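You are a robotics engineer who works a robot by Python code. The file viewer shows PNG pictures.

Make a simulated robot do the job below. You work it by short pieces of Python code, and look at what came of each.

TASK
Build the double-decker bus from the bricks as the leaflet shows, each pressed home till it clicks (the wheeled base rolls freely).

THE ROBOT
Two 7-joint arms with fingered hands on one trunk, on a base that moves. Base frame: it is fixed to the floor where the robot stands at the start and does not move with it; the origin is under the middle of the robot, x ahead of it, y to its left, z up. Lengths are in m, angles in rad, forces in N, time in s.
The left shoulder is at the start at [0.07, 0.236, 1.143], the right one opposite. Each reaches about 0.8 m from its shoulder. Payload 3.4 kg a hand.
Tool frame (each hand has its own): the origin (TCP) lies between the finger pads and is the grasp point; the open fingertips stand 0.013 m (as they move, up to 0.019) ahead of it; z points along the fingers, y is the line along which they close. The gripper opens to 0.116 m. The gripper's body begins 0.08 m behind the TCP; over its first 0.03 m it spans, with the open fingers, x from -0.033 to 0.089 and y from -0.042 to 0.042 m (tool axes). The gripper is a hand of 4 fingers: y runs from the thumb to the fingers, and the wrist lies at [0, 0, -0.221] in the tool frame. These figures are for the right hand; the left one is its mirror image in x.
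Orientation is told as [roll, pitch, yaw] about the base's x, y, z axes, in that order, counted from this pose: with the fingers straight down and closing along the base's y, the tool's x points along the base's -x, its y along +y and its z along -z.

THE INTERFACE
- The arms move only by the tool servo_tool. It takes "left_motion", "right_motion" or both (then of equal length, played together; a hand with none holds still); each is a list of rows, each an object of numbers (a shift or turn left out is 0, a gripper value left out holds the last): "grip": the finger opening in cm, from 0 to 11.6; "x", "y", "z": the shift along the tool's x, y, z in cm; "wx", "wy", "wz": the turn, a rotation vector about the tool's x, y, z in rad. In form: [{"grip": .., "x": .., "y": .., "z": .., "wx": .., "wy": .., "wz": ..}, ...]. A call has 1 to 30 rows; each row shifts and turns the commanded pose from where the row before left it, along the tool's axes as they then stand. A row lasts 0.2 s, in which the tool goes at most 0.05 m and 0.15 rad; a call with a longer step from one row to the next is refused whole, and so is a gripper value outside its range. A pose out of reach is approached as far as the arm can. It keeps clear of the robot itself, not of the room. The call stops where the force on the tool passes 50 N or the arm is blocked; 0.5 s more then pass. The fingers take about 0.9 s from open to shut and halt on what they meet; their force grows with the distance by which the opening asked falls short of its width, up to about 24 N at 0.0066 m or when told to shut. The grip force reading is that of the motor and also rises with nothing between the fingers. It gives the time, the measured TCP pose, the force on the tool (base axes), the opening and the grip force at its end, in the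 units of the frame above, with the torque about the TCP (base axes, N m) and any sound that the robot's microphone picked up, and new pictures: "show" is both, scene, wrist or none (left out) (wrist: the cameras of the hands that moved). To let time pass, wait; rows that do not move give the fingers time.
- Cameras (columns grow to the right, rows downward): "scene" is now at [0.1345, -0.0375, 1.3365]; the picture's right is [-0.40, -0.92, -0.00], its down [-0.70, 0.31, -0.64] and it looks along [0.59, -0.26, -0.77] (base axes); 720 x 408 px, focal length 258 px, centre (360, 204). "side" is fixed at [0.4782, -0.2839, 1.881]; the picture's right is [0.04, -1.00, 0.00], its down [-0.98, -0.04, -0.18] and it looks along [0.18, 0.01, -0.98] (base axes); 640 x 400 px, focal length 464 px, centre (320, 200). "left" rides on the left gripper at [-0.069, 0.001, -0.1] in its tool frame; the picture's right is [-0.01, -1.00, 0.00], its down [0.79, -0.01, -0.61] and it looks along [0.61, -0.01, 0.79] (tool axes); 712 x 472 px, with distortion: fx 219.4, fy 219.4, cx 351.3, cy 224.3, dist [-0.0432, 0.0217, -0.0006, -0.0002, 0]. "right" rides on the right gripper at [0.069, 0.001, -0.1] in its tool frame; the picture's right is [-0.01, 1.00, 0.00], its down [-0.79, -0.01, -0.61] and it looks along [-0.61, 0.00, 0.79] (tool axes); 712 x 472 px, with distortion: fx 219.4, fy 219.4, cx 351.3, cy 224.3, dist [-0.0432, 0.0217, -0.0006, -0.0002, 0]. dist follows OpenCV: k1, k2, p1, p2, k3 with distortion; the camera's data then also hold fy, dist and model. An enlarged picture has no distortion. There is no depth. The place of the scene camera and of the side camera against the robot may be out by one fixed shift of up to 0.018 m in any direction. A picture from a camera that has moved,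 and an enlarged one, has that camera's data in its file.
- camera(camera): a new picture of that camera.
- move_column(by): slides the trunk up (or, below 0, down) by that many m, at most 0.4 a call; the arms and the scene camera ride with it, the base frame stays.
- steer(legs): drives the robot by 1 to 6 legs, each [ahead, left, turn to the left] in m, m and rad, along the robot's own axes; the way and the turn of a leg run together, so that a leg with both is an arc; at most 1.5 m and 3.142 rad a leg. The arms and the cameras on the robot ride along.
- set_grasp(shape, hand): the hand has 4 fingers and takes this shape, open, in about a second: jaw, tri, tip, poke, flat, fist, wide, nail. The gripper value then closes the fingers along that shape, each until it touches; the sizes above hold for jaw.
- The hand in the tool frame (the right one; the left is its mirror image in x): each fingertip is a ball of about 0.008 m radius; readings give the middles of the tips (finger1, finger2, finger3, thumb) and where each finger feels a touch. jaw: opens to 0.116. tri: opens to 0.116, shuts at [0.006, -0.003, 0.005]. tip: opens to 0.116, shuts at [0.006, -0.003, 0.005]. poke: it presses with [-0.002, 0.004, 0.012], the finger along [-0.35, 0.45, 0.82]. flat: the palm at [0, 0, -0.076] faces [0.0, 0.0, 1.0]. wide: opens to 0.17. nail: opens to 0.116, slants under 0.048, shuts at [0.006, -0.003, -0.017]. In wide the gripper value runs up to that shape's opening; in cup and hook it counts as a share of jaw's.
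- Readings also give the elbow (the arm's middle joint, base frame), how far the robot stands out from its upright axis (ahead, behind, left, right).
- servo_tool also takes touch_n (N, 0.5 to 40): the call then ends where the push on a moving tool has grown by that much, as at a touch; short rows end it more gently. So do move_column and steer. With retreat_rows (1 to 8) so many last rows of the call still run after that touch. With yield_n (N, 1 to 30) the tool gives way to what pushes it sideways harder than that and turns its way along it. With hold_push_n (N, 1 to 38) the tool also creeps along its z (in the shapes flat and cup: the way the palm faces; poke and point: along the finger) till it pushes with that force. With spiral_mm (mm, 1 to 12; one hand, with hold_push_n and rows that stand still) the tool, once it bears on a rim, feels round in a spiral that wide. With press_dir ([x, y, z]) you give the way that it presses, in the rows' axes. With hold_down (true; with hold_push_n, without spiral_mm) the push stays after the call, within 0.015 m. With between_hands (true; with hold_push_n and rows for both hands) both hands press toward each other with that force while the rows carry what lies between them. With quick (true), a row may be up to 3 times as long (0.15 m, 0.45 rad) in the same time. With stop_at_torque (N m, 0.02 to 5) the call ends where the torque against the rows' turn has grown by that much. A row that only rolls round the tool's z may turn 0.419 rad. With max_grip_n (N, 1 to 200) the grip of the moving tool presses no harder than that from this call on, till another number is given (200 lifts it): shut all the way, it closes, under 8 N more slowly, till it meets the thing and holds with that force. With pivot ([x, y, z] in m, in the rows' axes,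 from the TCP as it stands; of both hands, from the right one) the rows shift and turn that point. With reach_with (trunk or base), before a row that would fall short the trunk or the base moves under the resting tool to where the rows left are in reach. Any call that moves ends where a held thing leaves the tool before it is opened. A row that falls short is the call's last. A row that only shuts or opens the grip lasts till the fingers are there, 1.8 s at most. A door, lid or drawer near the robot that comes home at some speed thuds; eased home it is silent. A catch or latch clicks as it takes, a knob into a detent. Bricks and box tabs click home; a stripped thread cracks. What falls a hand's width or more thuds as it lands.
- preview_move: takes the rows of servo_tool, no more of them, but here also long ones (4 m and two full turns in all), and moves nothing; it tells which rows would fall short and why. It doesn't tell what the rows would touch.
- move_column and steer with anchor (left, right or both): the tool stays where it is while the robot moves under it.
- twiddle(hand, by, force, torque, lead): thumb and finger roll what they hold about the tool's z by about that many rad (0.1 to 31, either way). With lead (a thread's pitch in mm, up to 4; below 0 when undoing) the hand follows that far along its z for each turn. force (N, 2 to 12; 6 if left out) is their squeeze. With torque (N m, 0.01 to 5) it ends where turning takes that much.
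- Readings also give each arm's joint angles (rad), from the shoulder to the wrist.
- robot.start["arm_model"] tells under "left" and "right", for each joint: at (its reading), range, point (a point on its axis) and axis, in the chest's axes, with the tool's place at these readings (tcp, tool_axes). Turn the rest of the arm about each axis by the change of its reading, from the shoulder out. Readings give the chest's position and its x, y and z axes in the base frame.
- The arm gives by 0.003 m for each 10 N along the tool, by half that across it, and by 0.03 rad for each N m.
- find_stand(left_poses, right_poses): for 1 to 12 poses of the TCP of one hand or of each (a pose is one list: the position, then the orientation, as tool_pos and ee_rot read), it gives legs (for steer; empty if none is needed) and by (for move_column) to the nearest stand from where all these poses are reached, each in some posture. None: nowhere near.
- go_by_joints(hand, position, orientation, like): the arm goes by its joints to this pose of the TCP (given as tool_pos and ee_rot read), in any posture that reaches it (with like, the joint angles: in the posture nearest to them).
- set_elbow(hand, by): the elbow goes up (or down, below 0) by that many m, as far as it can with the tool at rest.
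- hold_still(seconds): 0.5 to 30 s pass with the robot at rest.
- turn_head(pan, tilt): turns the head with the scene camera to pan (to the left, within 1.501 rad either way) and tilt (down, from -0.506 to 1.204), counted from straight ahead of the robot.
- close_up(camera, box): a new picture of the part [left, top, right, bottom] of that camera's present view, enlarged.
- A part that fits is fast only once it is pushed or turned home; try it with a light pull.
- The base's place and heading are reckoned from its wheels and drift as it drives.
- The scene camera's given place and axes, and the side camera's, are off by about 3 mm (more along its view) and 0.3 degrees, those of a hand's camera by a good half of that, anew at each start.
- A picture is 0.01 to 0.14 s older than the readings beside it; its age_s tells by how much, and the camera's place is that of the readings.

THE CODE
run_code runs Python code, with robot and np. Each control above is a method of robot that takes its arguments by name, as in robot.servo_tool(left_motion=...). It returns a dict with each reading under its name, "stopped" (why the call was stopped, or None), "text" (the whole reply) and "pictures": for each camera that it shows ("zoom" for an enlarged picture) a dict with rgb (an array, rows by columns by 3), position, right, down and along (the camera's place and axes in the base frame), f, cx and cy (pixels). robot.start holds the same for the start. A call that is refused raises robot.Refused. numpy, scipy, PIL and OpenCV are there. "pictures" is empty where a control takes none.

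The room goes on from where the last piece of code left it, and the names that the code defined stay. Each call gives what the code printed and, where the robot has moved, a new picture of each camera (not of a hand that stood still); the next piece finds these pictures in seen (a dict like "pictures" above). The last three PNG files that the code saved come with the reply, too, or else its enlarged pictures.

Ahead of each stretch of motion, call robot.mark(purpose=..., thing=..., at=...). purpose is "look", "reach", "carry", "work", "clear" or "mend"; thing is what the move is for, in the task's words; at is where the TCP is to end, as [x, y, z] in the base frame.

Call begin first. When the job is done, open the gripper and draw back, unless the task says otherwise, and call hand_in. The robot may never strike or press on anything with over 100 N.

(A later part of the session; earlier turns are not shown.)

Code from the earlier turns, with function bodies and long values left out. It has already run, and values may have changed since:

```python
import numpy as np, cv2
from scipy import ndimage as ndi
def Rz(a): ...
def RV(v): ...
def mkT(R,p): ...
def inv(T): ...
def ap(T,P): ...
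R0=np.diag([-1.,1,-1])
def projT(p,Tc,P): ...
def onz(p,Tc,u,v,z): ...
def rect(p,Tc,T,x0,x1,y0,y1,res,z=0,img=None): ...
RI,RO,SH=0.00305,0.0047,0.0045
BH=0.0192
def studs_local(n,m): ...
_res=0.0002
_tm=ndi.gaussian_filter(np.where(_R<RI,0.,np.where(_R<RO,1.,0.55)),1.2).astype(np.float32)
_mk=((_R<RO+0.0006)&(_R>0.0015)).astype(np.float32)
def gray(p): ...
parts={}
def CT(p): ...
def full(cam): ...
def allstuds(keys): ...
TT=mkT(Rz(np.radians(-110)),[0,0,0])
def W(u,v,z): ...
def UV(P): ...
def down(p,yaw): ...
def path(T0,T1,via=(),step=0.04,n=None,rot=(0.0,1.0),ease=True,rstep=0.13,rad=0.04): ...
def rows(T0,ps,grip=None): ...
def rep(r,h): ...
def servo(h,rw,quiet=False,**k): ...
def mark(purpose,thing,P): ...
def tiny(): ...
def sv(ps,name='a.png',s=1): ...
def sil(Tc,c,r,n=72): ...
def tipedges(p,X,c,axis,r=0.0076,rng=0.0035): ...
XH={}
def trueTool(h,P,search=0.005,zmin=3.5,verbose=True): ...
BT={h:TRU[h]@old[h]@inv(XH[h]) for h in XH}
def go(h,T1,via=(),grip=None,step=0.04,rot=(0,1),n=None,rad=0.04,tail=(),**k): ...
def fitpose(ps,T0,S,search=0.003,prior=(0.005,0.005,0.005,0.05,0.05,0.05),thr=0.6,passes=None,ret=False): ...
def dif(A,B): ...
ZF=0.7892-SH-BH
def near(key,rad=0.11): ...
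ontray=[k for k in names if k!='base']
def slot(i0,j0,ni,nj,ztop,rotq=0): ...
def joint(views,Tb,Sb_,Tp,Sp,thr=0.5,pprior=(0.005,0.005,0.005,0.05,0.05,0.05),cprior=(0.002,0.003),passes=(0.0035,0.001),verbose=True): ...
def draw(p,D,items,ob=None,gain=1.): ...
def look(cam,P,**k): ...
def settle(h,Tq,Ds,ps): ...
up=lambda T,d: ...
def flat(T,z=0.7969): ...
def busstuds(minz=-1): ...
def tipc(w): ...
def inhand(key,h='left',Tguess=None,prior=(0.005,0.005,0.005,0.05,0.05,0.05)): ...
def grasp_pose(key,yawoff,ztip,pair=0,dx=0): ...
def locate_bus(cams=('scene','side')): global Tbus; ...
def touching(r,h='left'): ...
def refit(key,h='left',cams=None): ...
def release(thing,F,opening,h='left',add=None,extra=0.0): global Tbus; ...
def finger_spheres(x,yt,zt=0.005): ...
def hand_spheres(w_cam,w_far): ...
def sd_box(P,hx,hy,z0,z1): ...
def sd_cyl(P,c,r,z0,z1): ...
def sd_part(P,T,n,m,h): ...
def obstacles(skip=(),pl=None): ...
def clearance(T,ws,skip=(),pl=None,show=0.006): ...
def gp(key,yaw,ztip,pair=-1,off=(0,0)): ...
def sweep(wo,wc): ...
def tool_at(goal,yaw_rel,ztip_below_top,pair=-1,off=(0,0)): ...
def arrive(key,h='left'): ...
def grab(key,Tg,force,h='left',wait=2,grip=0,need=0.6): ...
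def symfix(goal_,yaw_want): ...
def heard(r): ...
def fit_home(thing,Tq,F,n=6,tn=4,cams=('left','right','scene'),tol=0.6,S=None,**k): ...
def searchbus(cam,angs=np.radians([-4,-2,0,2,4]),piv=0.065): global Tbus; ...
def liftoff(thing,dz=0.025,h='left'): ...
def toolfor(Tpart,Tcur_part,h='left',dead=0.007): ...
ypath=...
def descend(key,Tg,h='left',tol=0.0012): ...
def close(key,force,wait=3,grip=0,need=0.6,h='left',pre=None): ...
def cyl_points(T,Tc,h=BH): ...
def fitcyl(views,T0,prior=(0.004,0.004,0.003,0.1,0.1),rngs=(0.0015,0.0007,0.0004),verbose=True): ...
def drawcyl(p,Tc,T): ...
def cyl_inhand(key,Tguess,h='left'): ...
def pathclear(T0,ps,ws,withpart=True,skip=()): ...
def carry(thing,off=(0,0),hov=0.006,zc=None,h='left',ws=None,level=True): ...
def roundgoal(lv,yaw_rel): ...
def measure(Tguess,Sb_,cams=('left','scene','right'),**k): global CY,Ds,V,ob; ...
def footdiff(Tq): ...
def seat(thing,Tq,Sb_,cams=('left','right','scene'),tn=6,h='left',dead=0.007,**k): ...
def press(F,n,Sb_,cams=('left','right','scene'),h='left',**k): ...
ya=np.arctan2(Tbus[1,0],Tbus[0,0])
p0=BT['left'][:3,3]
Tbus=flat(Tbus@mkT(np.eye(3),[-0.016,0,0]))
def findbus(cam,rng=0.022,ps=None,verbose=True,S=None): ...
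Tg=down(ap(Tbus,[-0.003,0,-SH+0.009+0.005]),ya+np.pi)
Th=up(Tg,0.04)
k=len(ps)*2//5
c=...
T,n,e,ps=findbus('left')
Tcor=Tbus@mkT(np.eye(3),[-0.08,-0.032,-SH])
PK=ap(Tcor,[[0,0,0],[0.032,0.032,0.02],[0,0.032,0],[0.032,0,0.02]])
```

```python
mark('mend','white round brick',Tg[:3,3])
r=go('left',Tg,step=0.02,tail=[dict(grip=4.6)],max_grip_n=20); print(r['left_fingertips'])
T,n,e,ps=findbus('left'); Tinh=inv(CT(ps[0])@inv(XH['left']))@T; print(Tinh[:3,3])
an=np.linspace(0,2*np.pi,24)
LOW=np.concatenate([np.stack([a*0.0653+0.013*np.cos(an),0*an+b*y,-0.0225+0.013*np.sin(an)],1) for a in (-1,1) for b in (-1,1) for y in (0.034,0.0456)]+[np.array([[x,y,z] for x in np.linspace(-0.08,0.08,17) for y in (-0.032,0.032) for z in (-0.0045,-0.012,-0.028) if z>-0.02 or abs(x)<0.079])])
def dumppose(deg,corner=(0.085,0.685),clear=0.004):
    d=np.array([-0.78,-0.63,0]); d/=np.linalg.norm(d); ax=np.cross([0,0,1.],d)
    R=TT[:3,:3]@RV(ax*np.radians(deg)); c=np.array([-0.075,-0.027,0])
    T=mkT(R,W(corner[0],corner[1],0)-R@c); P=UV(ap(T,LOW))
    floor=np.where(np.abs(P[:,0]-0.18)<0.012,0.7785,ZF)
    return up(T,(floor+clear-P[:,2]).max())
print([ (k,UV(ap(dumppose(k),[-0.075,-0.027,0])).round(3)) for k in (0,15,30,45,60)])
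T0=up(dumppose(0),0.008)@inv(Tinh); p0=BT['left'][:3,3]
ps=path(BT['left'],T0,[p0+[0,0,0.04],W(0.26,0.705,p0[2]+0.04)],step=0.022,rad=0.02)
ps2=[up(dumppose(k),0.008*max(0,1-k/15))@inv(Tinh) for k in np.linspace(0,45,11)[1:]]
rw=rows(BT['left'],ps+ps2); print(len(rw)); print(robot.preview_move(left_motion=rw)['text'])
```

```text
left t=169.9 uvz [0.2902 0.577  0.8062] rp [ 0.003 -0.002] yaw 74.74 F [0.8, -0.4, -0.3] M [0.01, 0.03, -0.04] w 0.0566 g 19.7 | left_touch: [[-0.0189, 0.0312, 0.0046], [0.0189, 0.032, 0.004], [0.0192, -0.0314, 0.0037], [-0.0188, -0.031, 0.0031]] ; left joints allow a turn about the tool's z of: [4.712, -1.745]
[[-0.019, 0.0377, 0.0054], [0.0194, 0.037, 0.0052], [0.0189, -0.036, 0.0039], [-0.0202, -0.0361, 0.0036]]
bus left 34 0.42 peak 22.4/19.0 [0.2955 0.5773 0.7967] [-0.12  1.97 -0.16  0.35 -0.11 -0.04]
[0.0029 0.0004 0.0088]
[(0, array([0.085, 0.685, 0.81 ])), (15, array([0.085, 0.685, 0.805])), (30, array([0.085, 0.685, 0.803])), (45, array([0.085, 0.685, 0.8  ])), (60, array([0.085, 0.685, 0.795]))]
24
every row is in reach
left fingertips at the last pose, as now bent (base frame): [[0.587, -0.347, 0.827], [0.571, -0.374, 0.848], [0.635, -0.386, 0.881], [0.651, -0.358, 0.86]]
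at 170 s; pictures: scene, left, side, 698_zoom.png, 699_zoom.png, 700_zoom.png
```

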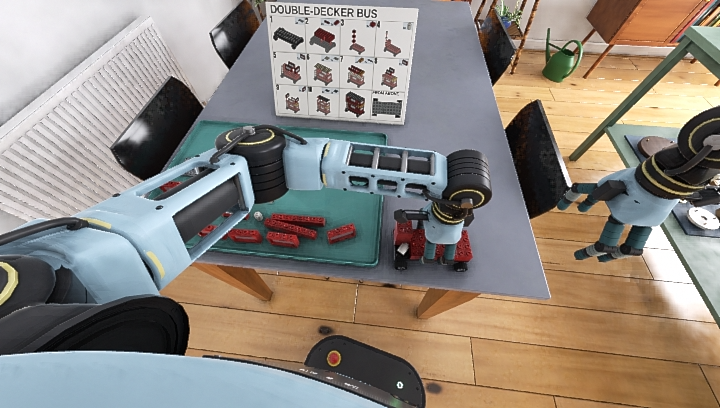

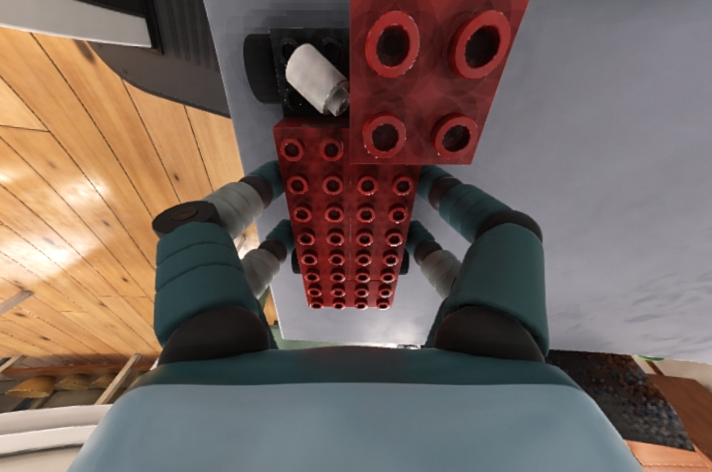

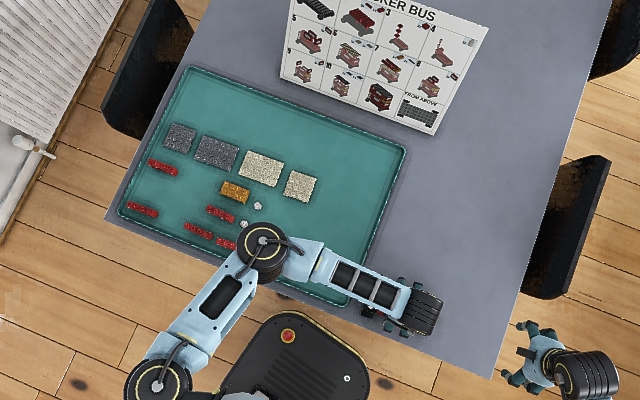

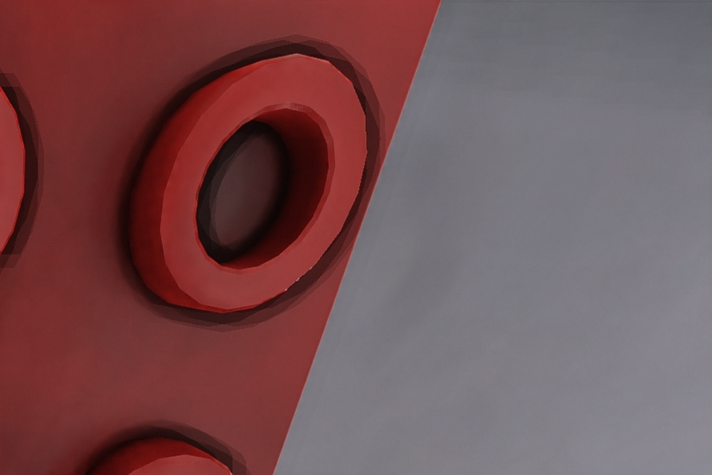

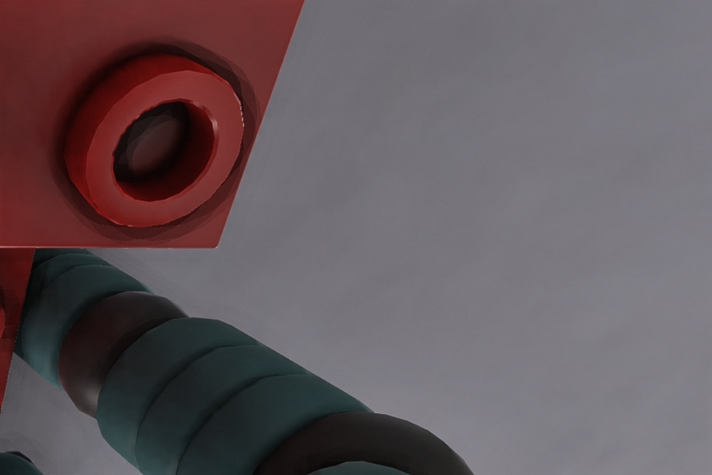

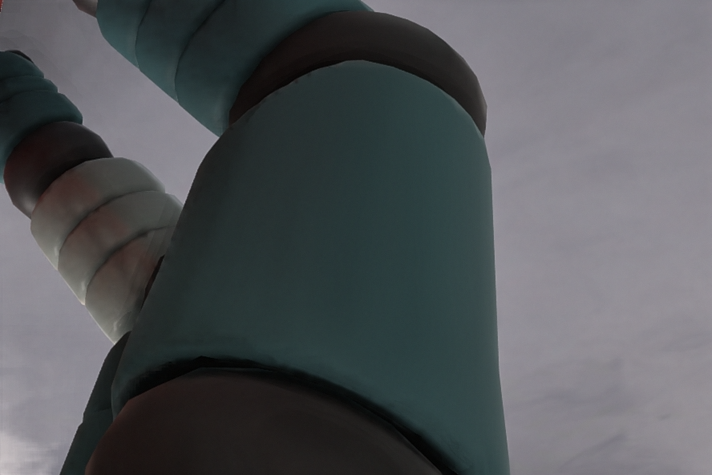

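```python
mark('mend','white round brick',ps2[-1][:3,3])
r=servo('left',rw); BT['left']=ps2[-1]
A=look('scene',[W(-0.08,0.62,0.77),W(0.2,0.8,0.77)],tiles=False)[0]; sv([A])
```

```text
left t=176.0 uvz [0.1326 0.6962 0.8575] rp [-0.558  0.58 ] yaw 60.02 F [-0.5, -0.4, -1.7] M [0.03, 0.02, 0.02] w 0.0565 g 19.7 | left_touch: [[-0.0191, 0.0314, 0.0047], [0.0192, 0.0318, 0.005], [0.0194, -0.0311, 0.0043], [-0.0196, -0.0318, 0.0037]] ; left joints allow a turn about the tool's z of: [5.236, -2.793]
at 176 s; pictures: scene, left, side, a.png
```

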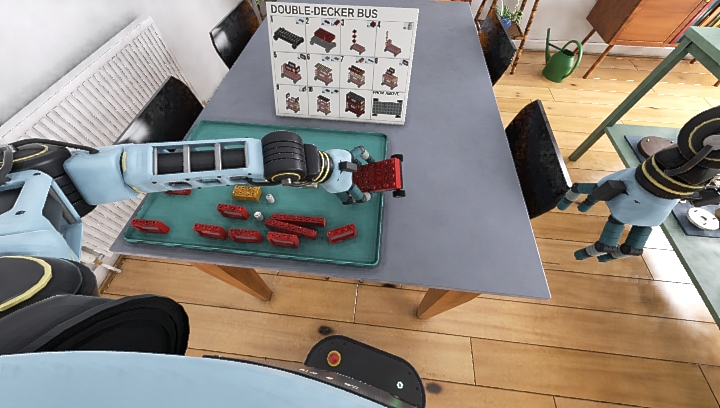

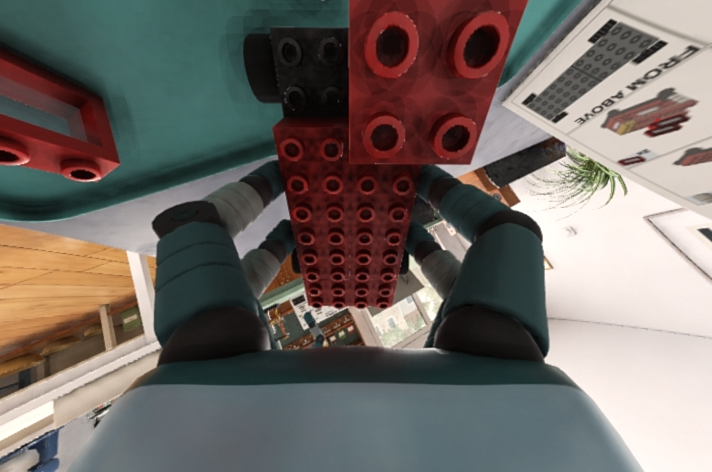

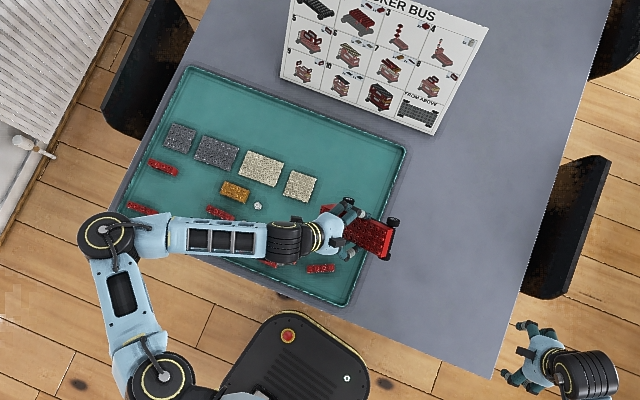

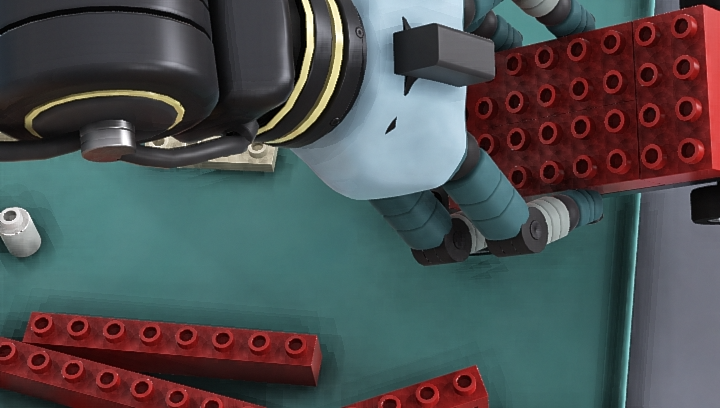

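```python
Tsite=mkT(TT[:3,:3],W(0.288,0.598,0.7969))
T1=up(Tsite,0.004)@inv(Tinh); p0=BT['left'][:3,3]
ps=path(BT['left'],T1,[p0+[0,0,0.025],W(0.26,0.70,0.87),T1[:3,3]+[0,0,0.045]],step=0.028,rad=0.02,rot=(0.05,0.7))
ps+= [up(T1,-0.0015*k) for k in range(1,6)]
print(len(ps), min(ap(T@Tinh,LOW)[:,2].min() for T in ps[:-9]))
mark('mend','wheeled base',(Tsite@inv(Tinh))[:3,3])
r=servo('left',rows(BT['left'],ps[:-5])); 
r=servo('left',rows(T1,ps[-5:]),touch_n=2.5)
Tbus=Tsite
r=servo('left',[dict(grip=8.2)]); print(r['left_fingertips'])
BT['left']=CT(full('left'))@inv(XH['left']); locate_bus()
A=look('scene',[W(-0.08,0.62,0.77),W(0.2,0.8,0.77)],tiles=False)[0]; B=look('side',[W(-0.08,0.62,0.77),W(0.2,0.8,0.77),W(-0.08,0.8,0.77),W(0.2,0.62,0.77)],tiles=False)[0]; sv([A,B])
```

```text
17 0.7824056511373243
left t=178.8 uvz [0.283  0.5995 0.8098] rp [0.004 0.   ] yaw 70.04 F [-0.4, -0.7, -1.4] M [-0.01, 0.03, 0.01] w 0.0565 g 20.0 | left_touch: [[-0.0192, 0.0325, 0.0047], [0.0185, 0.0316, 0.0046], [0.0196, -0.0312, 0.0045], [-0.0192, -0.0313, 0.0048]] ; left joints allow a turn about the tool's z of: [4.538, -1.92]
left t=180.3 uvz [0.2843 0.5981 0.8057] rp [0.004 0.001] yaw 70.04 F [0.7, 0.1, -0.7] M [0.02, 0.05, 0.02] w 0.0565 g 19.9 | left_touch: [[-0.0184, 0.0317, 0.0047], [0.0193, 0.0321, 0.0048], [0.0191, -0.0315, 0.0047], [-0.0189, -0.0316, 0.0047]] ; left joints allow a turn about the tool's z of: [4.538, -1.92] ; stopped in row 5 (left hand): the force on the tool changed by as much as was asked; the commanded pose now lies on the row's line, as far along as the tool got
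left t=182.2 uvz [0.2827 0.5987 0.8061] rp [0.002 0.001] yaw 70.04 F [-0.1, 0.4, -0.5] M [0.01, -0.01, -0.02] w 0.082 g 0.1 | left joints allow a turn about the tool's z of: [4.538, -1.92]
[[-0.0192, 0.049, 0.006], [0.0192, 0.0494, 0.0048], [0.0191, -0.0489, 0.005], [-0.0186, -0.0485, 0.0042]]
bus scene 24 0.13 peak 12.7/9.3 [0.2884 0.5969 0.7969] [ 0.37 -1.1   0.04 -0.07 -0.05  0.24]
bus side 0 9 peak 0.2/0.2 [0.3096 0.5962 0.7969] [21.6 -1.8  0.   0.   0.   0. ]
at 182 s; pictures: scene, left, side, a.png
```

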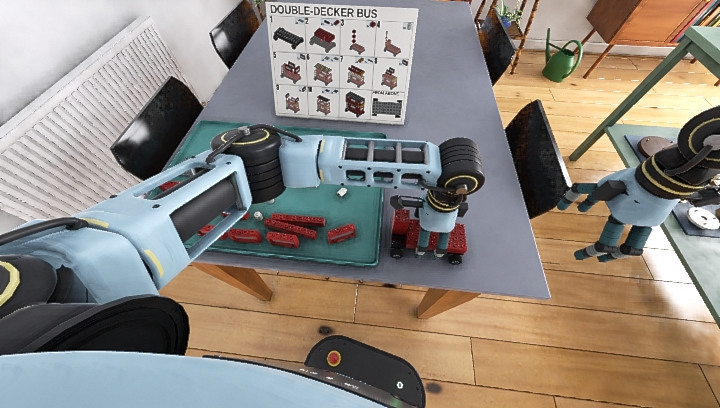

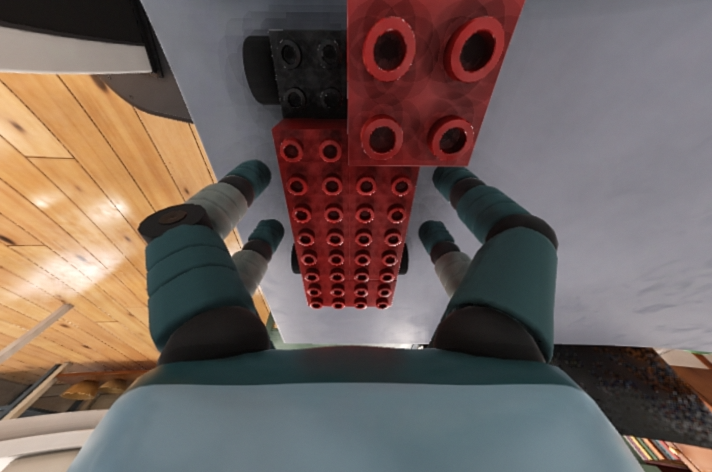

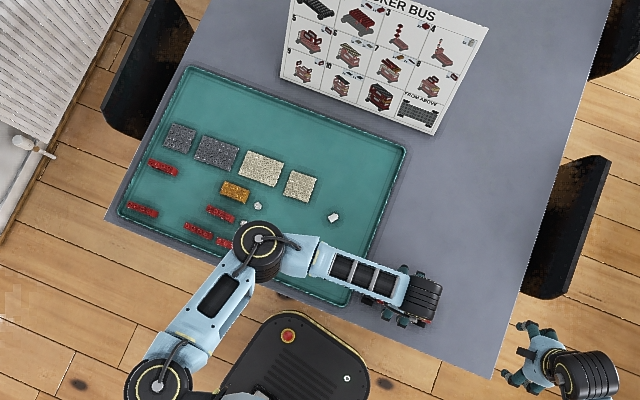

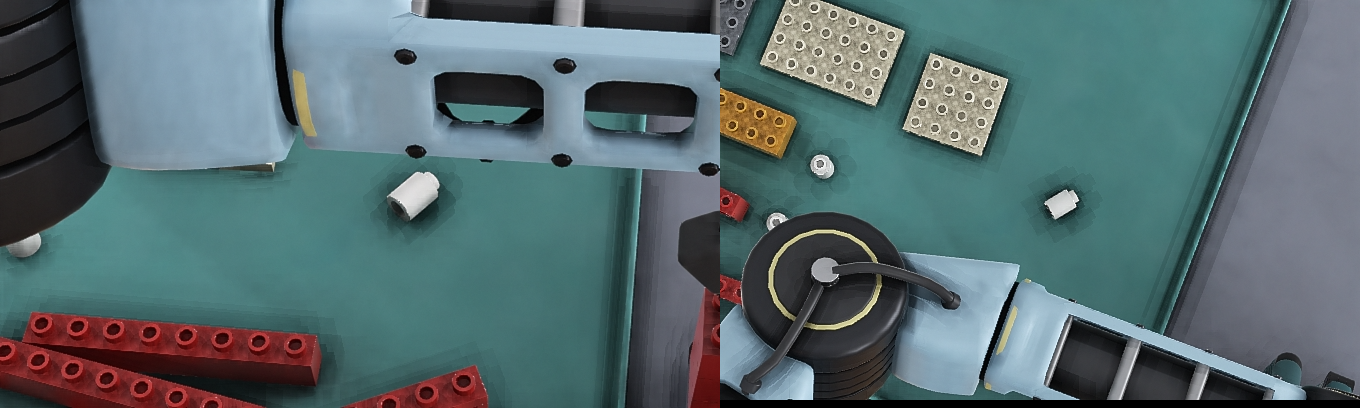

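```python
lib9=r'''
from scipy.spatial import ConvexHull
_a48=np.linspace(0,2*np.pi,48,endpoint=False)
def cylmask(p,Tc,T,ss=1):
    m=np.zeros(p['rgb'].shape[:2],np.uint8)
    for r_,z0,z1 in ((0.00778,-SH-BH,-SH),(0.00463,-SH,0)):
        P=np.concatenate([np.stack([r_*np.cos(_a48),r_*np.sin(_a48),0*_a48+z],1) for z in (z0,z1)])
        uv=projT(p,Tc,ap(T,P)); uv=uv[ConvexHull(uv).vertices]
        cv2.fillConvexPoly(m,np.round(uv*16).astype(np.int32),255,cv2.LINE_AA,4)
    return m/255.
def whitemask(p):
    a=p['rgb'].astype(float); return np.clip((a[...,0]/(a[...,1]+8)-0.62)/0.2,0,1)*np.clip((1.7-a[...,0]/(a[...,1]+8))/0.3,0,1)*np.clip((a[...,0]-25)/15,0,1)
def lyingT(x,y,a):
    ax=np.array([np.cos(a),np.sin(a),0]); R=np.stack([[0,0,-1.],np.cross(ax,[0,0,-1.]),ax],1)
    return mkT(R,np.array([x,y,ZF+0.0078])+ax*(SH+BH/2))
def fitlying(views,x0):
    from scipy.optimize import minimize
    Ms=[]
    for p,Tc in views:
        m0=cylmask(p,Tc,lyingT(*x0)); sc=p['f']/np.linalg.norm(Tc[:3,3]-lyingT(*x0)[:3,3])
        roi=ndi.distance_transform_edt(m0<0.5)<sc*0.008; Ms.append((whitemask(p)*roi,m0.sum()))
    def f(x): return sum(((ndi.gaussian_filter(cylmask(p,Tc,lyingT(x0[0]+x[0]*1e-3,x0[1]+x[1]*1e-3,x0[2]+x[2]*0.1))-M,1))**2).sum()/s for (p,Tc),(M,s) in zip(views,Ms))
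    s=minimize(f,np.zeros(3),method='Nelder-Mead',options=dict(initial_simplex=np.vstack([np.zeros(3),2*np.eye(3)]),xatol=0.03,fatol=1e-5))
    x=[x0[0]+s.x[0]*1e-3,x0[1]+s.x[1]*1e-3,x0[2]+s.x[2]*0.1]; print('lying',UV([x[0],x[1],0])[:2],np.degrees(x[2]),s.fun)
    return x
def drawmask(p,Tc,T):
    im=p['rgb'].copy(); m=cylmask(p,Tc,T)>0.5; im[m&~ndi.binary_erosion(m)]=(255,255,0); return im
'''
open('lib9.py','w').write(lib9); exec(lib9)
c=onz(B,CT(B),1061-720,205,ZF+0.0078); print(UV(c))
A=look('scene',[c],tiles=False)[0]; B=look('side',[c],tiles=False)[0]
xl=fitlying([(A,CT(A)),(B,CT(B))],[c[0],c[1],np.radians(-60)])
TLh=BT['left']; Hs=look('scene',ap(TLh,np.array([[x,y,z] for x in (-.09,.08) for y in (-.05,.05) for z in (-.24,0.0)])),tiles=False)[0]
Tpl=TLh@mkT(np.array([[1,0,0],[0,0,-1],[0,1,0.]]),[0,0,0])
im=rect(Hs,CT(Hs),Tpl,-0.11,0.11,-0.28,0.02,0.0005)
for v in np.arange(-0.1,0.101,0.02):
    u=int(round((v+0.11)/0.0005)); cv2.line(im,(u,0),(u,600),(255,255,0),1); cv2.putText(im,'%d'%round(v*1000),(u+2,12),0,0.4,(255,255,0))
for v in np.arange(-0.26,0.021,0.04):
    u=int(round((v+0.28)/0.0005)); cv2.line(im,(0,u),(440,u),(255,255,0),1); cv2.putText(im,'%d'%round(v*1000),(2,u-2),0,0.4,(255,255,0))
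sv([drawmask(A,CT(A),lyingT(*xl))[100:300,260:460],drawmask(B,CT(B),lyingT(*xl))[100:300,220:420],im]); print(ap(inv(TLh),CT(Hs)[:3,3]))
```

```text
[0.0758 0.7091 0.7733]
lying [0.0748 0.7097] -56.671695365542476 0.08785532382865019
[-0.1158  0.2716 -0.5195]
at 182 s; pictures: a.png
```

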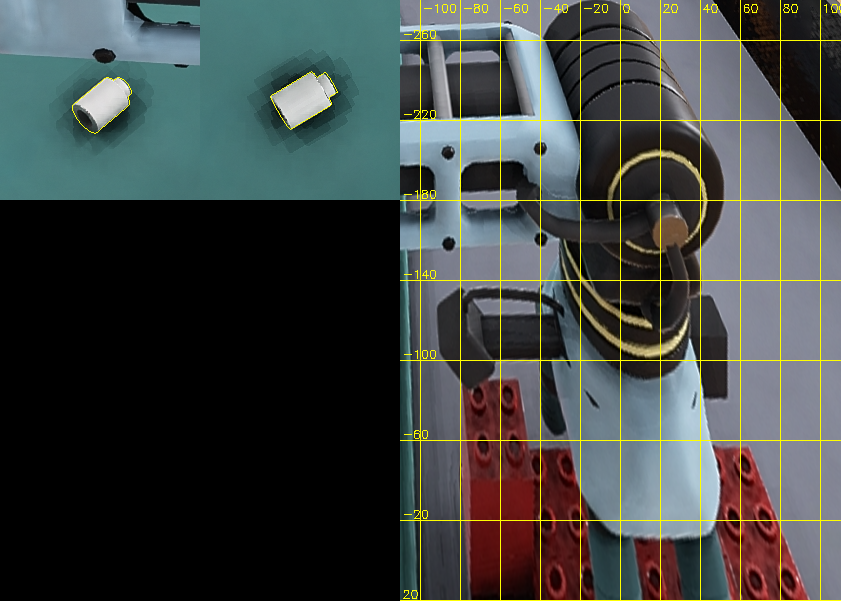

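```python
ontray.remove('O1')
def lygrasp(xl,z=0.0082):
    R=Rz(xl[2])@R0; ax=np.array([np.cos(xl[2]),np.sin(xl[2]),0])
    return mkT(R,np.array([xl[0],xl[1],ZF+z])+ax*0.0015-R@[0.019,0,0.005])
Tg=lygrasp(xl); T1=up(Tg,0.022); p0=BT['left'][:3,3]
ps=ypath(BT['left'],T1,[[p0[0],p0[1],0.895],[T1[0,3],T1[1,3],0.885]],step=0.04,rot=(0.2,0.95),rad=0.02); k=len(ps)//2
c=[pathclear(BT['left'],ps[:k+4],(0.082,0.082),withpart=False),pathclear(ps[k-1],ps[k:],(0.028,0.028),withpart=False)]; print(len(ps),c)
assert min(x[0] for x in c)>0.004
mark('mend','white round brick',Tg[:3,3])
r=servo('left',rows(BT['left'],ps,{k:2.8})); BT['left']=T1
P=allstuds(['La','Lb','C44','W7','W6'])
T=trueTool('left',P); print(dif(BT['left'],T)); BT['left']=T
p0=full('left'); p0['T']=T@XH['left']; A=look('left',[lyingT(*xl)[:3,3],ap(lyingT(*xl),[0,0,-0.024])],p0=p0,tiles=False)[0]; A['T']=p0['T']
xl=fitlying([(A,A['T'])],xl); sv([drawmask(A,A['T'],lyingT(*xl))])
```

```text
23 [(np.float64(0.006261839021420766), '@B26b', 0, 15), (np.float64(0.0370665475919315), '@Q3', 0, 12)]
left t=187.2 uvz [0.0849 0.7278 0.801 ] rp [-0.001  0.003] yaw -56.98 F [0.0, 1.1, 0.5] M [0.03, 0.0, 0.01] w 0.0283 g 0.1 | left joints allow a turn about the tool's z of: [1.745, -4.189]
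left pnp [-0.0009 -0.0009  0.002   0.0005  0.0007  0.0015] 19 0.044
[ 0.87 -0.36 -1.11  0.03  0.21  0.29]
lying [0.0745 0.709 ] -56.541925370563526 0.013637424426557382
at 187 s; pictures: scene, left, side, a.png
```

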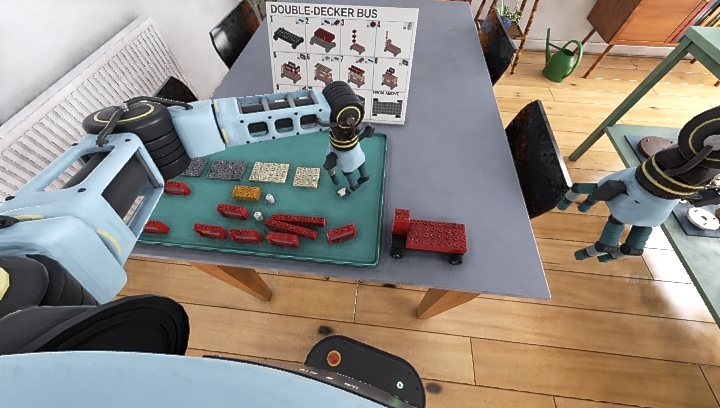

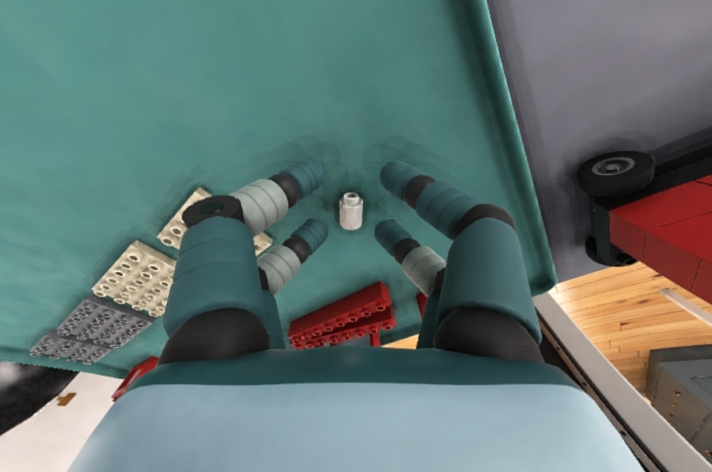

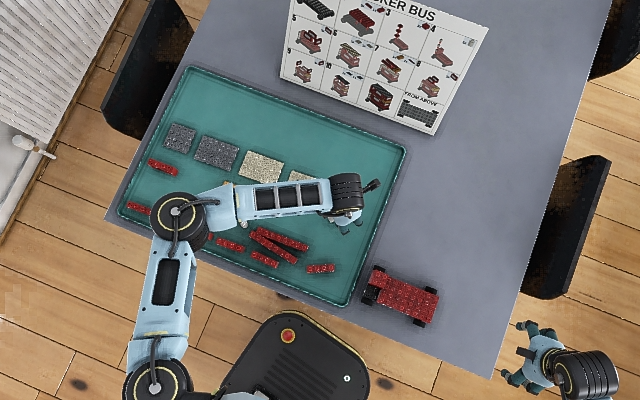

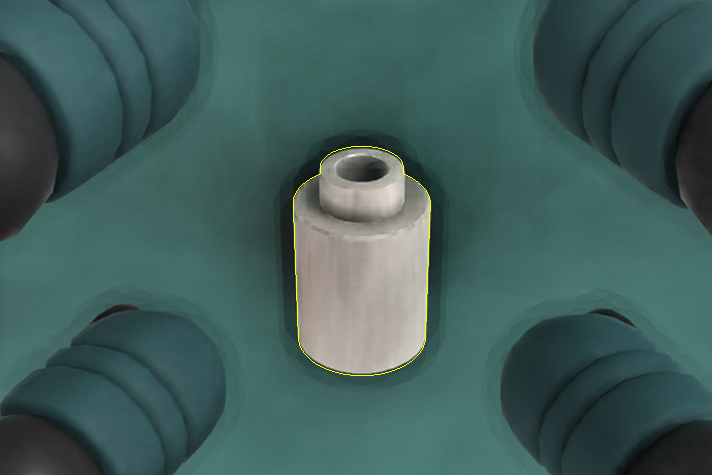

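```python
Tg=lygrasp(xl,0.008)
ps=path(BT['left'],up(Tg,0.003),step=0.008)+[up(Tg,d) for d in (0.002,0.001,0,-0.001,-0.002,-0.003)]
r=servo('left',rows(BT['left'],ps),touch_n=1.5)
T=trueTool('left',P); print(dif(Tg,T)); BT['left']=T
r=servo('left',[dict(grip=0),{},{}],max_grip_n=3); print(r['left_fingertips'])
T=trueTool('left',P); print(dif(Tg,T)); BT['left']=T
p0=full('left'); p0['T']=T@XH['left']; A=look('left',[lyingT(*xl)[:3,3],ap(lyingT(*xl),[0,0,-0.024])],p0=p0,tiles=False)[0]; A['T']=p0['T']
sv([drawmask(A,A['T'],lyingT(*xl))])
```

```text
left t=189.6 uvz [0.0848 0.7274 0.7774] rp [0.006 0.   ] yaw -56.46 F [-1.3, 0.7, 7.6] M [0.08, 0.06, 0.05] w 0.0293 g 0.0 | left joints allow a turn about the tool's z of: [1.745, -4.712]
left pnp [-0.0011 -0.0012 -0.      0.0009  0.      0.0004] 8 0.03
[ 0.7  -0.24 -0.33 -0.33 -0.05 -0.08]
left t=190.9 uvz [0.085  0.7271 0.7774] rp [0.006 0.   ] yaw -56.46 F [-0.6, 1.0, 15.1] M [0.18, 0.08, -0.03] w 0.0059 g 0.1 | left_touch: [-, [0.0198, 0.0082, 0.0078], [0.0187, -0.0101, 0.0081], -] ; left joints allow a turn about the tool's z of: [1.745, -4.712]
[[-0.0192, 0.0087, 0.004], [0.0193, 0.0103, 0.0051], [0.0188, -0.0119, 0.004], [-0.0184, -0.0107, 0.0041]]
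left pnp [-0.0011 -0.0011 -0.      0.0011  0.0003  0.0005] 10 0.043
[ 0.84 -0.52 -0.26 -0.36 -0.04 -0.06]
at 191 s; pictures: scene, left, side, a.png
```

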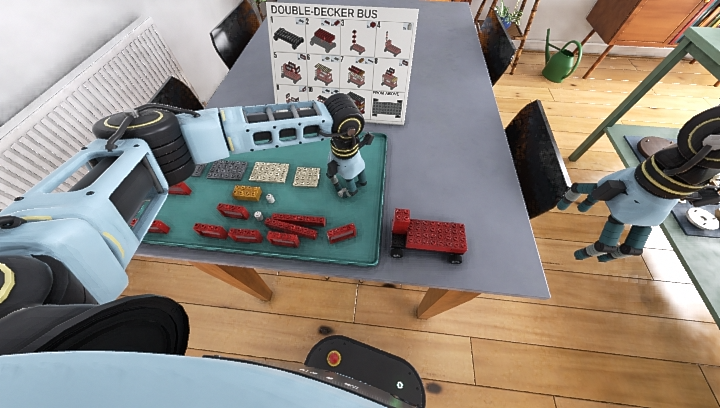

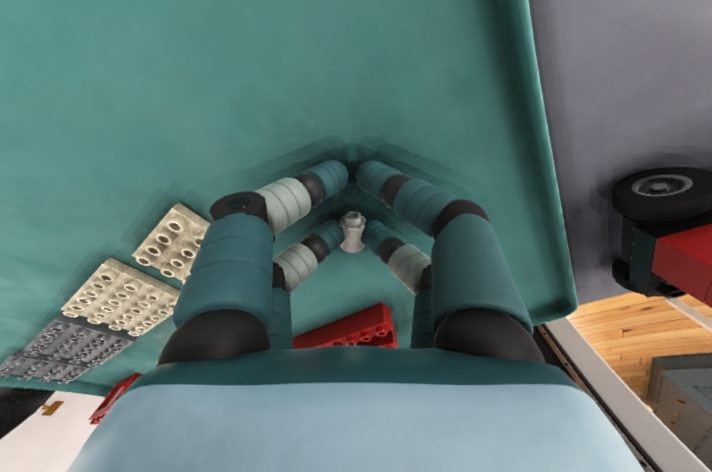

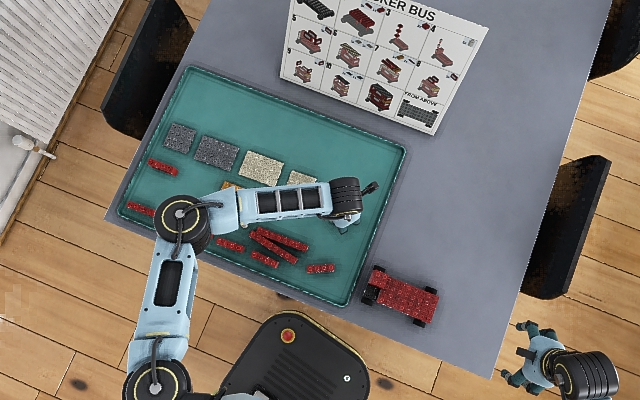

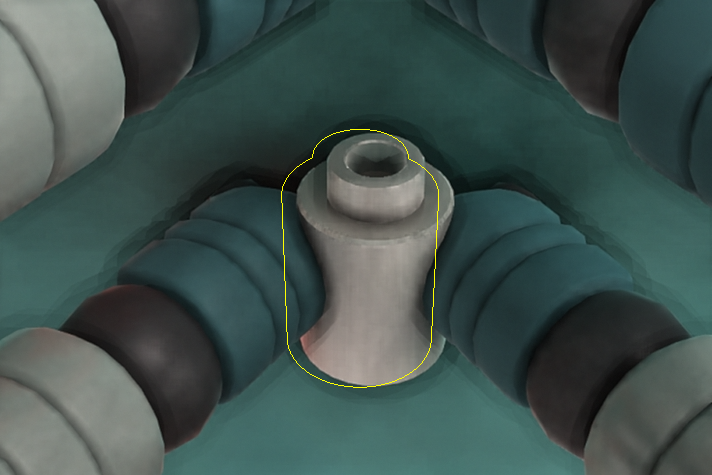

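```python
Tr_in=inv(BT['left'])@lyingT(*xl); Tr_in[1,3]=-0.001
RIM=np.stack([0.0078*np.cos(_a48),0.0078*np.sin(_a48),0*_a48-SH-BH],1)
ax=np.array([np.cos(xl[2]),np.sin(xl[2]),0]); piv=np.array([0.019,0,0.005])
def tiltpose(th,uv,zfoot,yawadd=0):
    R=Rz(yawadd)@RV(np.cross(ax,[0,0,1.])*th)@Rz(xl[2])@R0
    T=mkT(R,W(uv[0],uv[1],0)-R@piv); return up(T,ZF+zfoot-ap(T@Tr_in,RIM)[:,2].min())
Tc0=up(BT['left'],-0.003); u0=UV(ap(BT['left'],piv))[:2]; u1=np.array([0.115,0.755]); N=12; TH=np.radians(68)
ps=[up(BT['left'],0.008)]
for k in range(1,N+1):
    f=min(1,k/(N-1.6)); g=k/N
    ps.append(tiltpose(TH*f,u0+(u1-u0)*f,0.016*(1-g**3)+0.003*g**3))
HP=np.array([[0.052,0,-0.095],[0.052,0,-0.125],[0.033,0.04,-0.08],[0.033,-0.04,-0.08],[0.045,0,-0.15],[0.055,0,-0.22]])
print(UV(ap(ps[-1],HP)).round(3), pathclear(ps[0],ps[1:],(0,0.006),withpart=False))
rw=rows(Tc0,ps); t=robot.preview_move(left_motion=rw)['text']; print(t)
assert 'every row is in reach' in t
mark('mend','white round brick',ps[-1][:3,3])
r=servo('left',rw); BT['left']=ps[-1]; print(r['left_fingertips'])
A=look('left',[ap(BT['left']@Tr_in,[0,0,0]),ap(BT['left']@Tr_in,[0,0,-0.024])],tiles=False)[0]
B=look('side',[ap(BT['left']@Tr_in,[0,0,-0.012])],tiles=False)[0]; C=look('right',[ap(BT['left']@Tr_in,[0,0,-0.012])],tiles=False)[0]
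Tt=CT(A)@inv(XH['left']); print(dif(BT['left'],Tt), (ap(Tt@Tr_in,RIM)[:,2].min()-ZF)*1000)
sv([drawmask(A,XH['left'],Tr_in),B['rgb'][:,120:520]])
```

```text
[[ 0.052  0.671  0.788]
 [ 0.036  0.648  0.799]
 [ 0.033  0.711  0.8  ]
 [ 0.097  0.664  0.8  ]
 [ 0.024  0.632  0.815]
 [-0.017  0.577  0.832]] (np.float64(0.04577948759003779), 'C44', 11, 12)
every row is in reach
left fingertips at the last pose, as now bent (base frame): [[0.69, -0.371, 0.816], [0.683, -0.36, 0.78], [0.665, -0.372, 0.781], [0.674, -0.382, 0.816]]
left t=194.3 uvz [0.1151 0.7584 0.8003] rp [-0.023 -1.187] yaw -55.26 F [1.6, -0.2, 0.4] M [0.01, 0.03, -0.03] w 0.0023 g 3.0 | left_touch: [-, [0.0181, 0.0059, 0.0051], [0.0193, -0.0089, 0.0048], -] ; left joints allow a turn about the tool's z of: [1.745, -2.443]
[[-0.0192, 0.005, 0.0042], [0.0192, 0.0104, 0.0045], [0.0188, -0.0119, 0.004], [-0.0196, -0.0054, 0.0045]]
[ 2.16  1.86  0.31  0.16 -0.08 -0.47] 0.8949672753075788
at 194 s; pictures: scene, left, side, a.png
```

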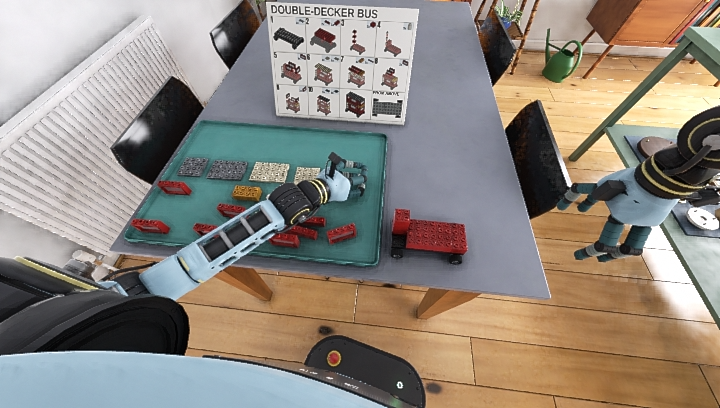

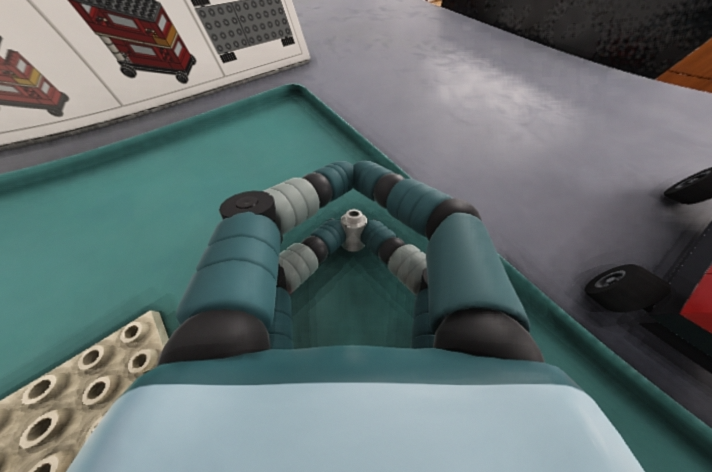

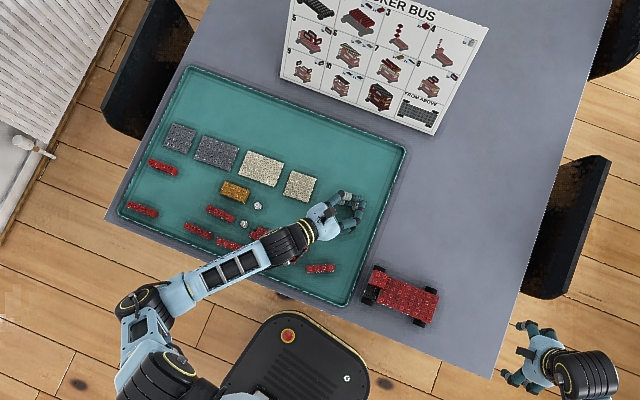

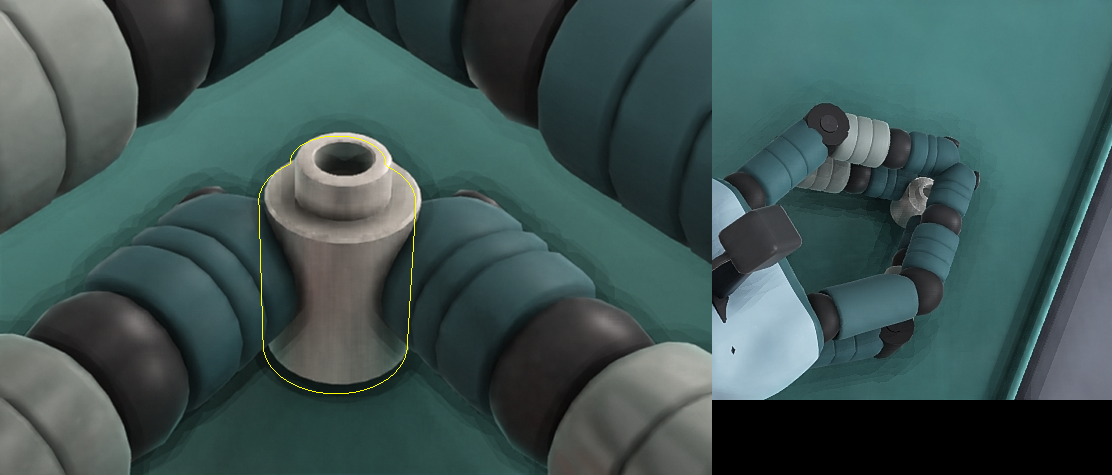

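```python
BT['left']=Tt
T1=up(Tt,-0.0013)
r=servo('left',rows(Tt,[T1])+[dict(grip=3.4),{}]); BT['left']=T1; print(r['left_fingertips'],r['left_elbow'],r['left_joint angles'])
c=ap(BT['left']@Tr_in,[0,0,-0.012])
A=look('left',[c+[0,0,0.02],c-[0,0,0.015]],tiles=False)[0]; B=look('side',[c],tiles=False)[0]
sv([A,B['rgb'][:,120:520]])
```

```text
left t=195.6 uvz [0.1148 0.7598 0.7977] rp [-0.021 -1.185] yaw -55.26 F [-1.0, -0.5, -0.2] M [-0.03, -0.02, 0.01] w 0.0331 g 0.1 | left joints allow a turn about the tool's z of: [1.745, -2.269]
[[-0.0192, 0.0248, 0.0048], [0.0189, 0.0251, 0.0051], [0.0194, -0.0248, 0.0055], [-0.0188, -0.0255, 0.0047]] [0.4013, 0.06, 0.9114] [-0.045, 0.607, -0.415, 1.876, -2.826, 0.379, -1.335]
at 196 s; pictures: scene, left, side, a.png
```

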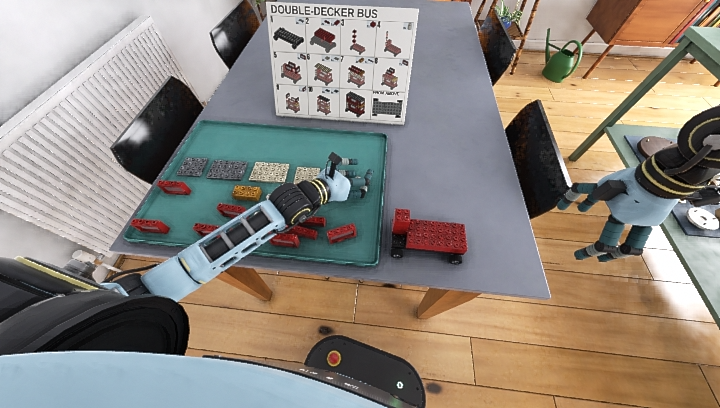

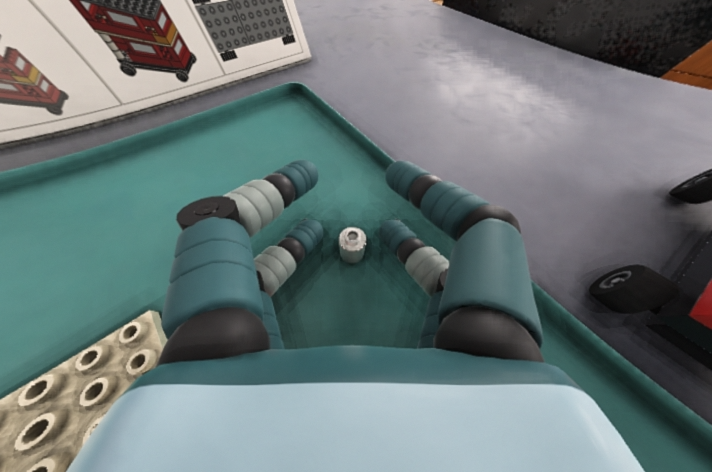

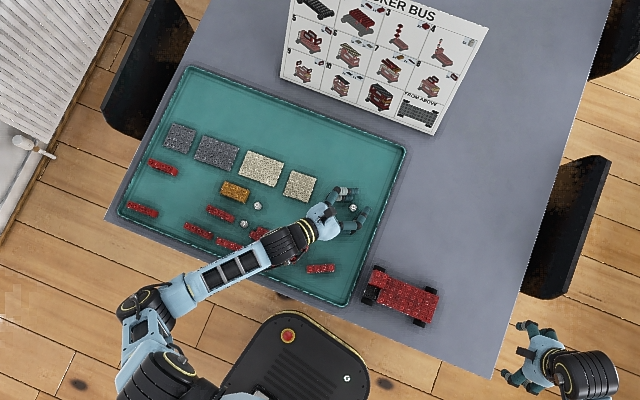

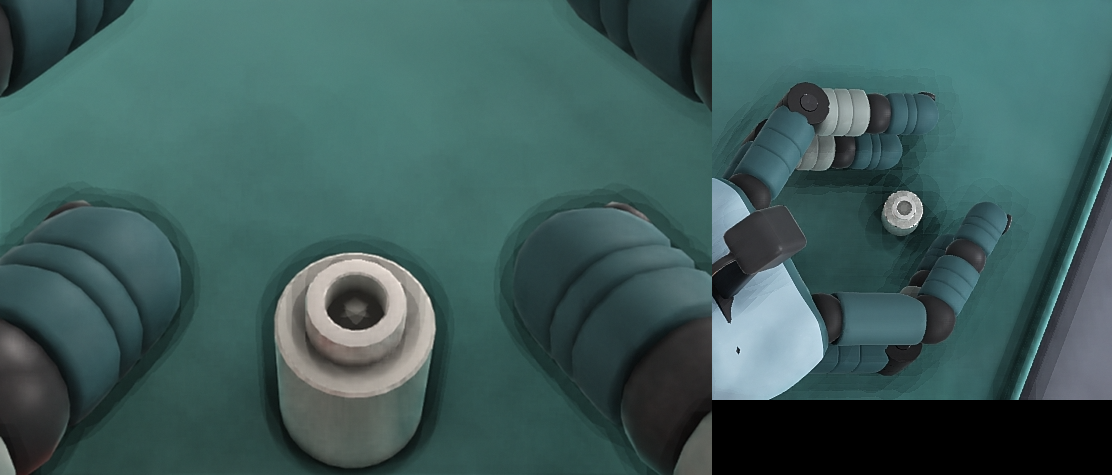

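```python
Bp=B; T0g=mkT(np.eye(3),[c[0],c[1],0.7892])
T,n,e=fitpose([Bp],T0g,studs_local(1,1),0.012,prior=(.01,.01,.0001,.001,.001,.001)); print(n,UV(T[:3,3]))
parts['O1'].update(x=T[0,3],y=T[1,3]); ontray.append('O1')
ya=np.arctan2(Tbus[1,0],Tbus[0,0])
Tg=gp('O1',ya+np.radians(46),0.0135); T1=up(Tg,0.022)
ps=path(BT['left'],T1,[BT['left'][:3,3]+[0,0,0.03],T1[:3,3]+[0,0,0.015]],step=0.03,rot=(0.08,0.95),rad=0.015)
print(len(ps),pathclear(BT['left'],ps,(0.034,0.034),withpart=False),min(ap(T,HP)[:,2].min() for T in ps))
rw=rows(BT['left'],ps,{len(ps)-4:2.6}); t=robot.preview_move(left_motion=rw)['text']; print(t)
assert 'every row is in reach' in t
mark('reach','white round brick',Tg[:3,3])
r=servo('left',rw); BT['left']=T1; print(r['left_elbow'],r['left_joint angles'])
PR=allstuds(['La','Lb','C44','W7','W6'])
def roundhover(key,P=None):
    """hand pose from the reading of its camera, corrected so that the round brick is where it is seen"""
    p0=full('left'); q=parts[key]
    if P is not None:
        T=trueTool('left',P); print(dif(BT['left'],T)); BT['left']=T
    else: BT['left']=CT(p0)@inv(XH['left'])
    refit(key); print('round in tool',ap(inv(BT['left']),[q['x'],q['y'],q['z']])*1000)
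roundhover('O1',PR); tiny()
```

```text
1 [0.1116 0.7504 0.7892]
13 (np.float64(0.0076091972158373895), 'O1', 1, 13) 0.7871195951291002
every row is in reach
left fingertips at the last pose, as now bent (base frame): [[0.693, -0.351, 0.802], [0.676, -0.317, 0.802], [0.631, -0.339, 0.802], [0.648, -0.373, 0.802]]
left t=198.6 uvz [0.0981 0.7381 0.8079] rp [-0.004  0.004] yaw -63.97 F [-1.0, 0.1, 0.8] M [0.02, -0.01, 0.0] w 0.0259 g 0.0 | left joints allow a turn about the tool's z of: [1.571, -4.712]
[0.5304, -0.0726, 0.979] [0.803, 0.452, -0.785, 1.466, -2.302, 1.801, -1.478]
left pnp [-0.0012 -0.0026  0.0012  0.0003  0.0013  0.0011] 16 0.029
[-0.46 -1.22 -1.54  0.09  0.21  0.14]
refit O1 1 0.0 [0.18 0.19 0.   0.   0.   0.  ]
round in tool [-18.8641   1.2922  18.242 ]
at 199 s; pictures: scene, left, side, t.png
```

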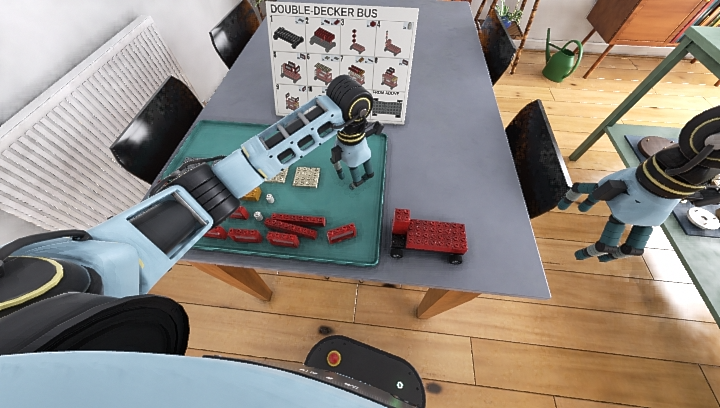

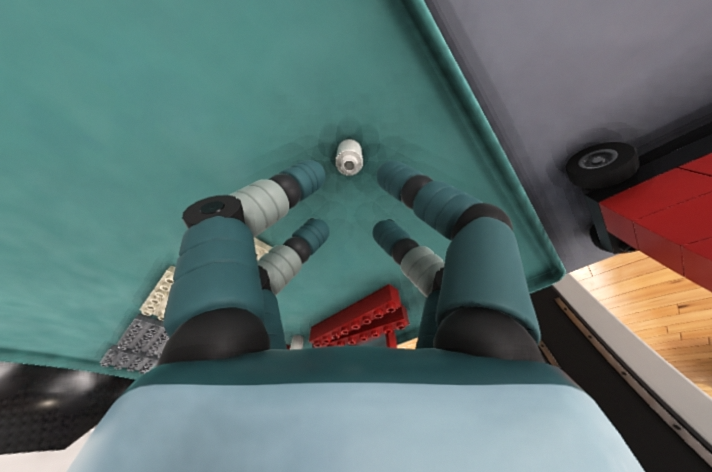

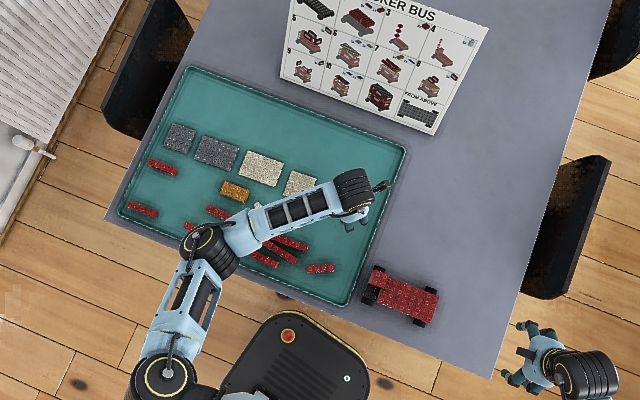

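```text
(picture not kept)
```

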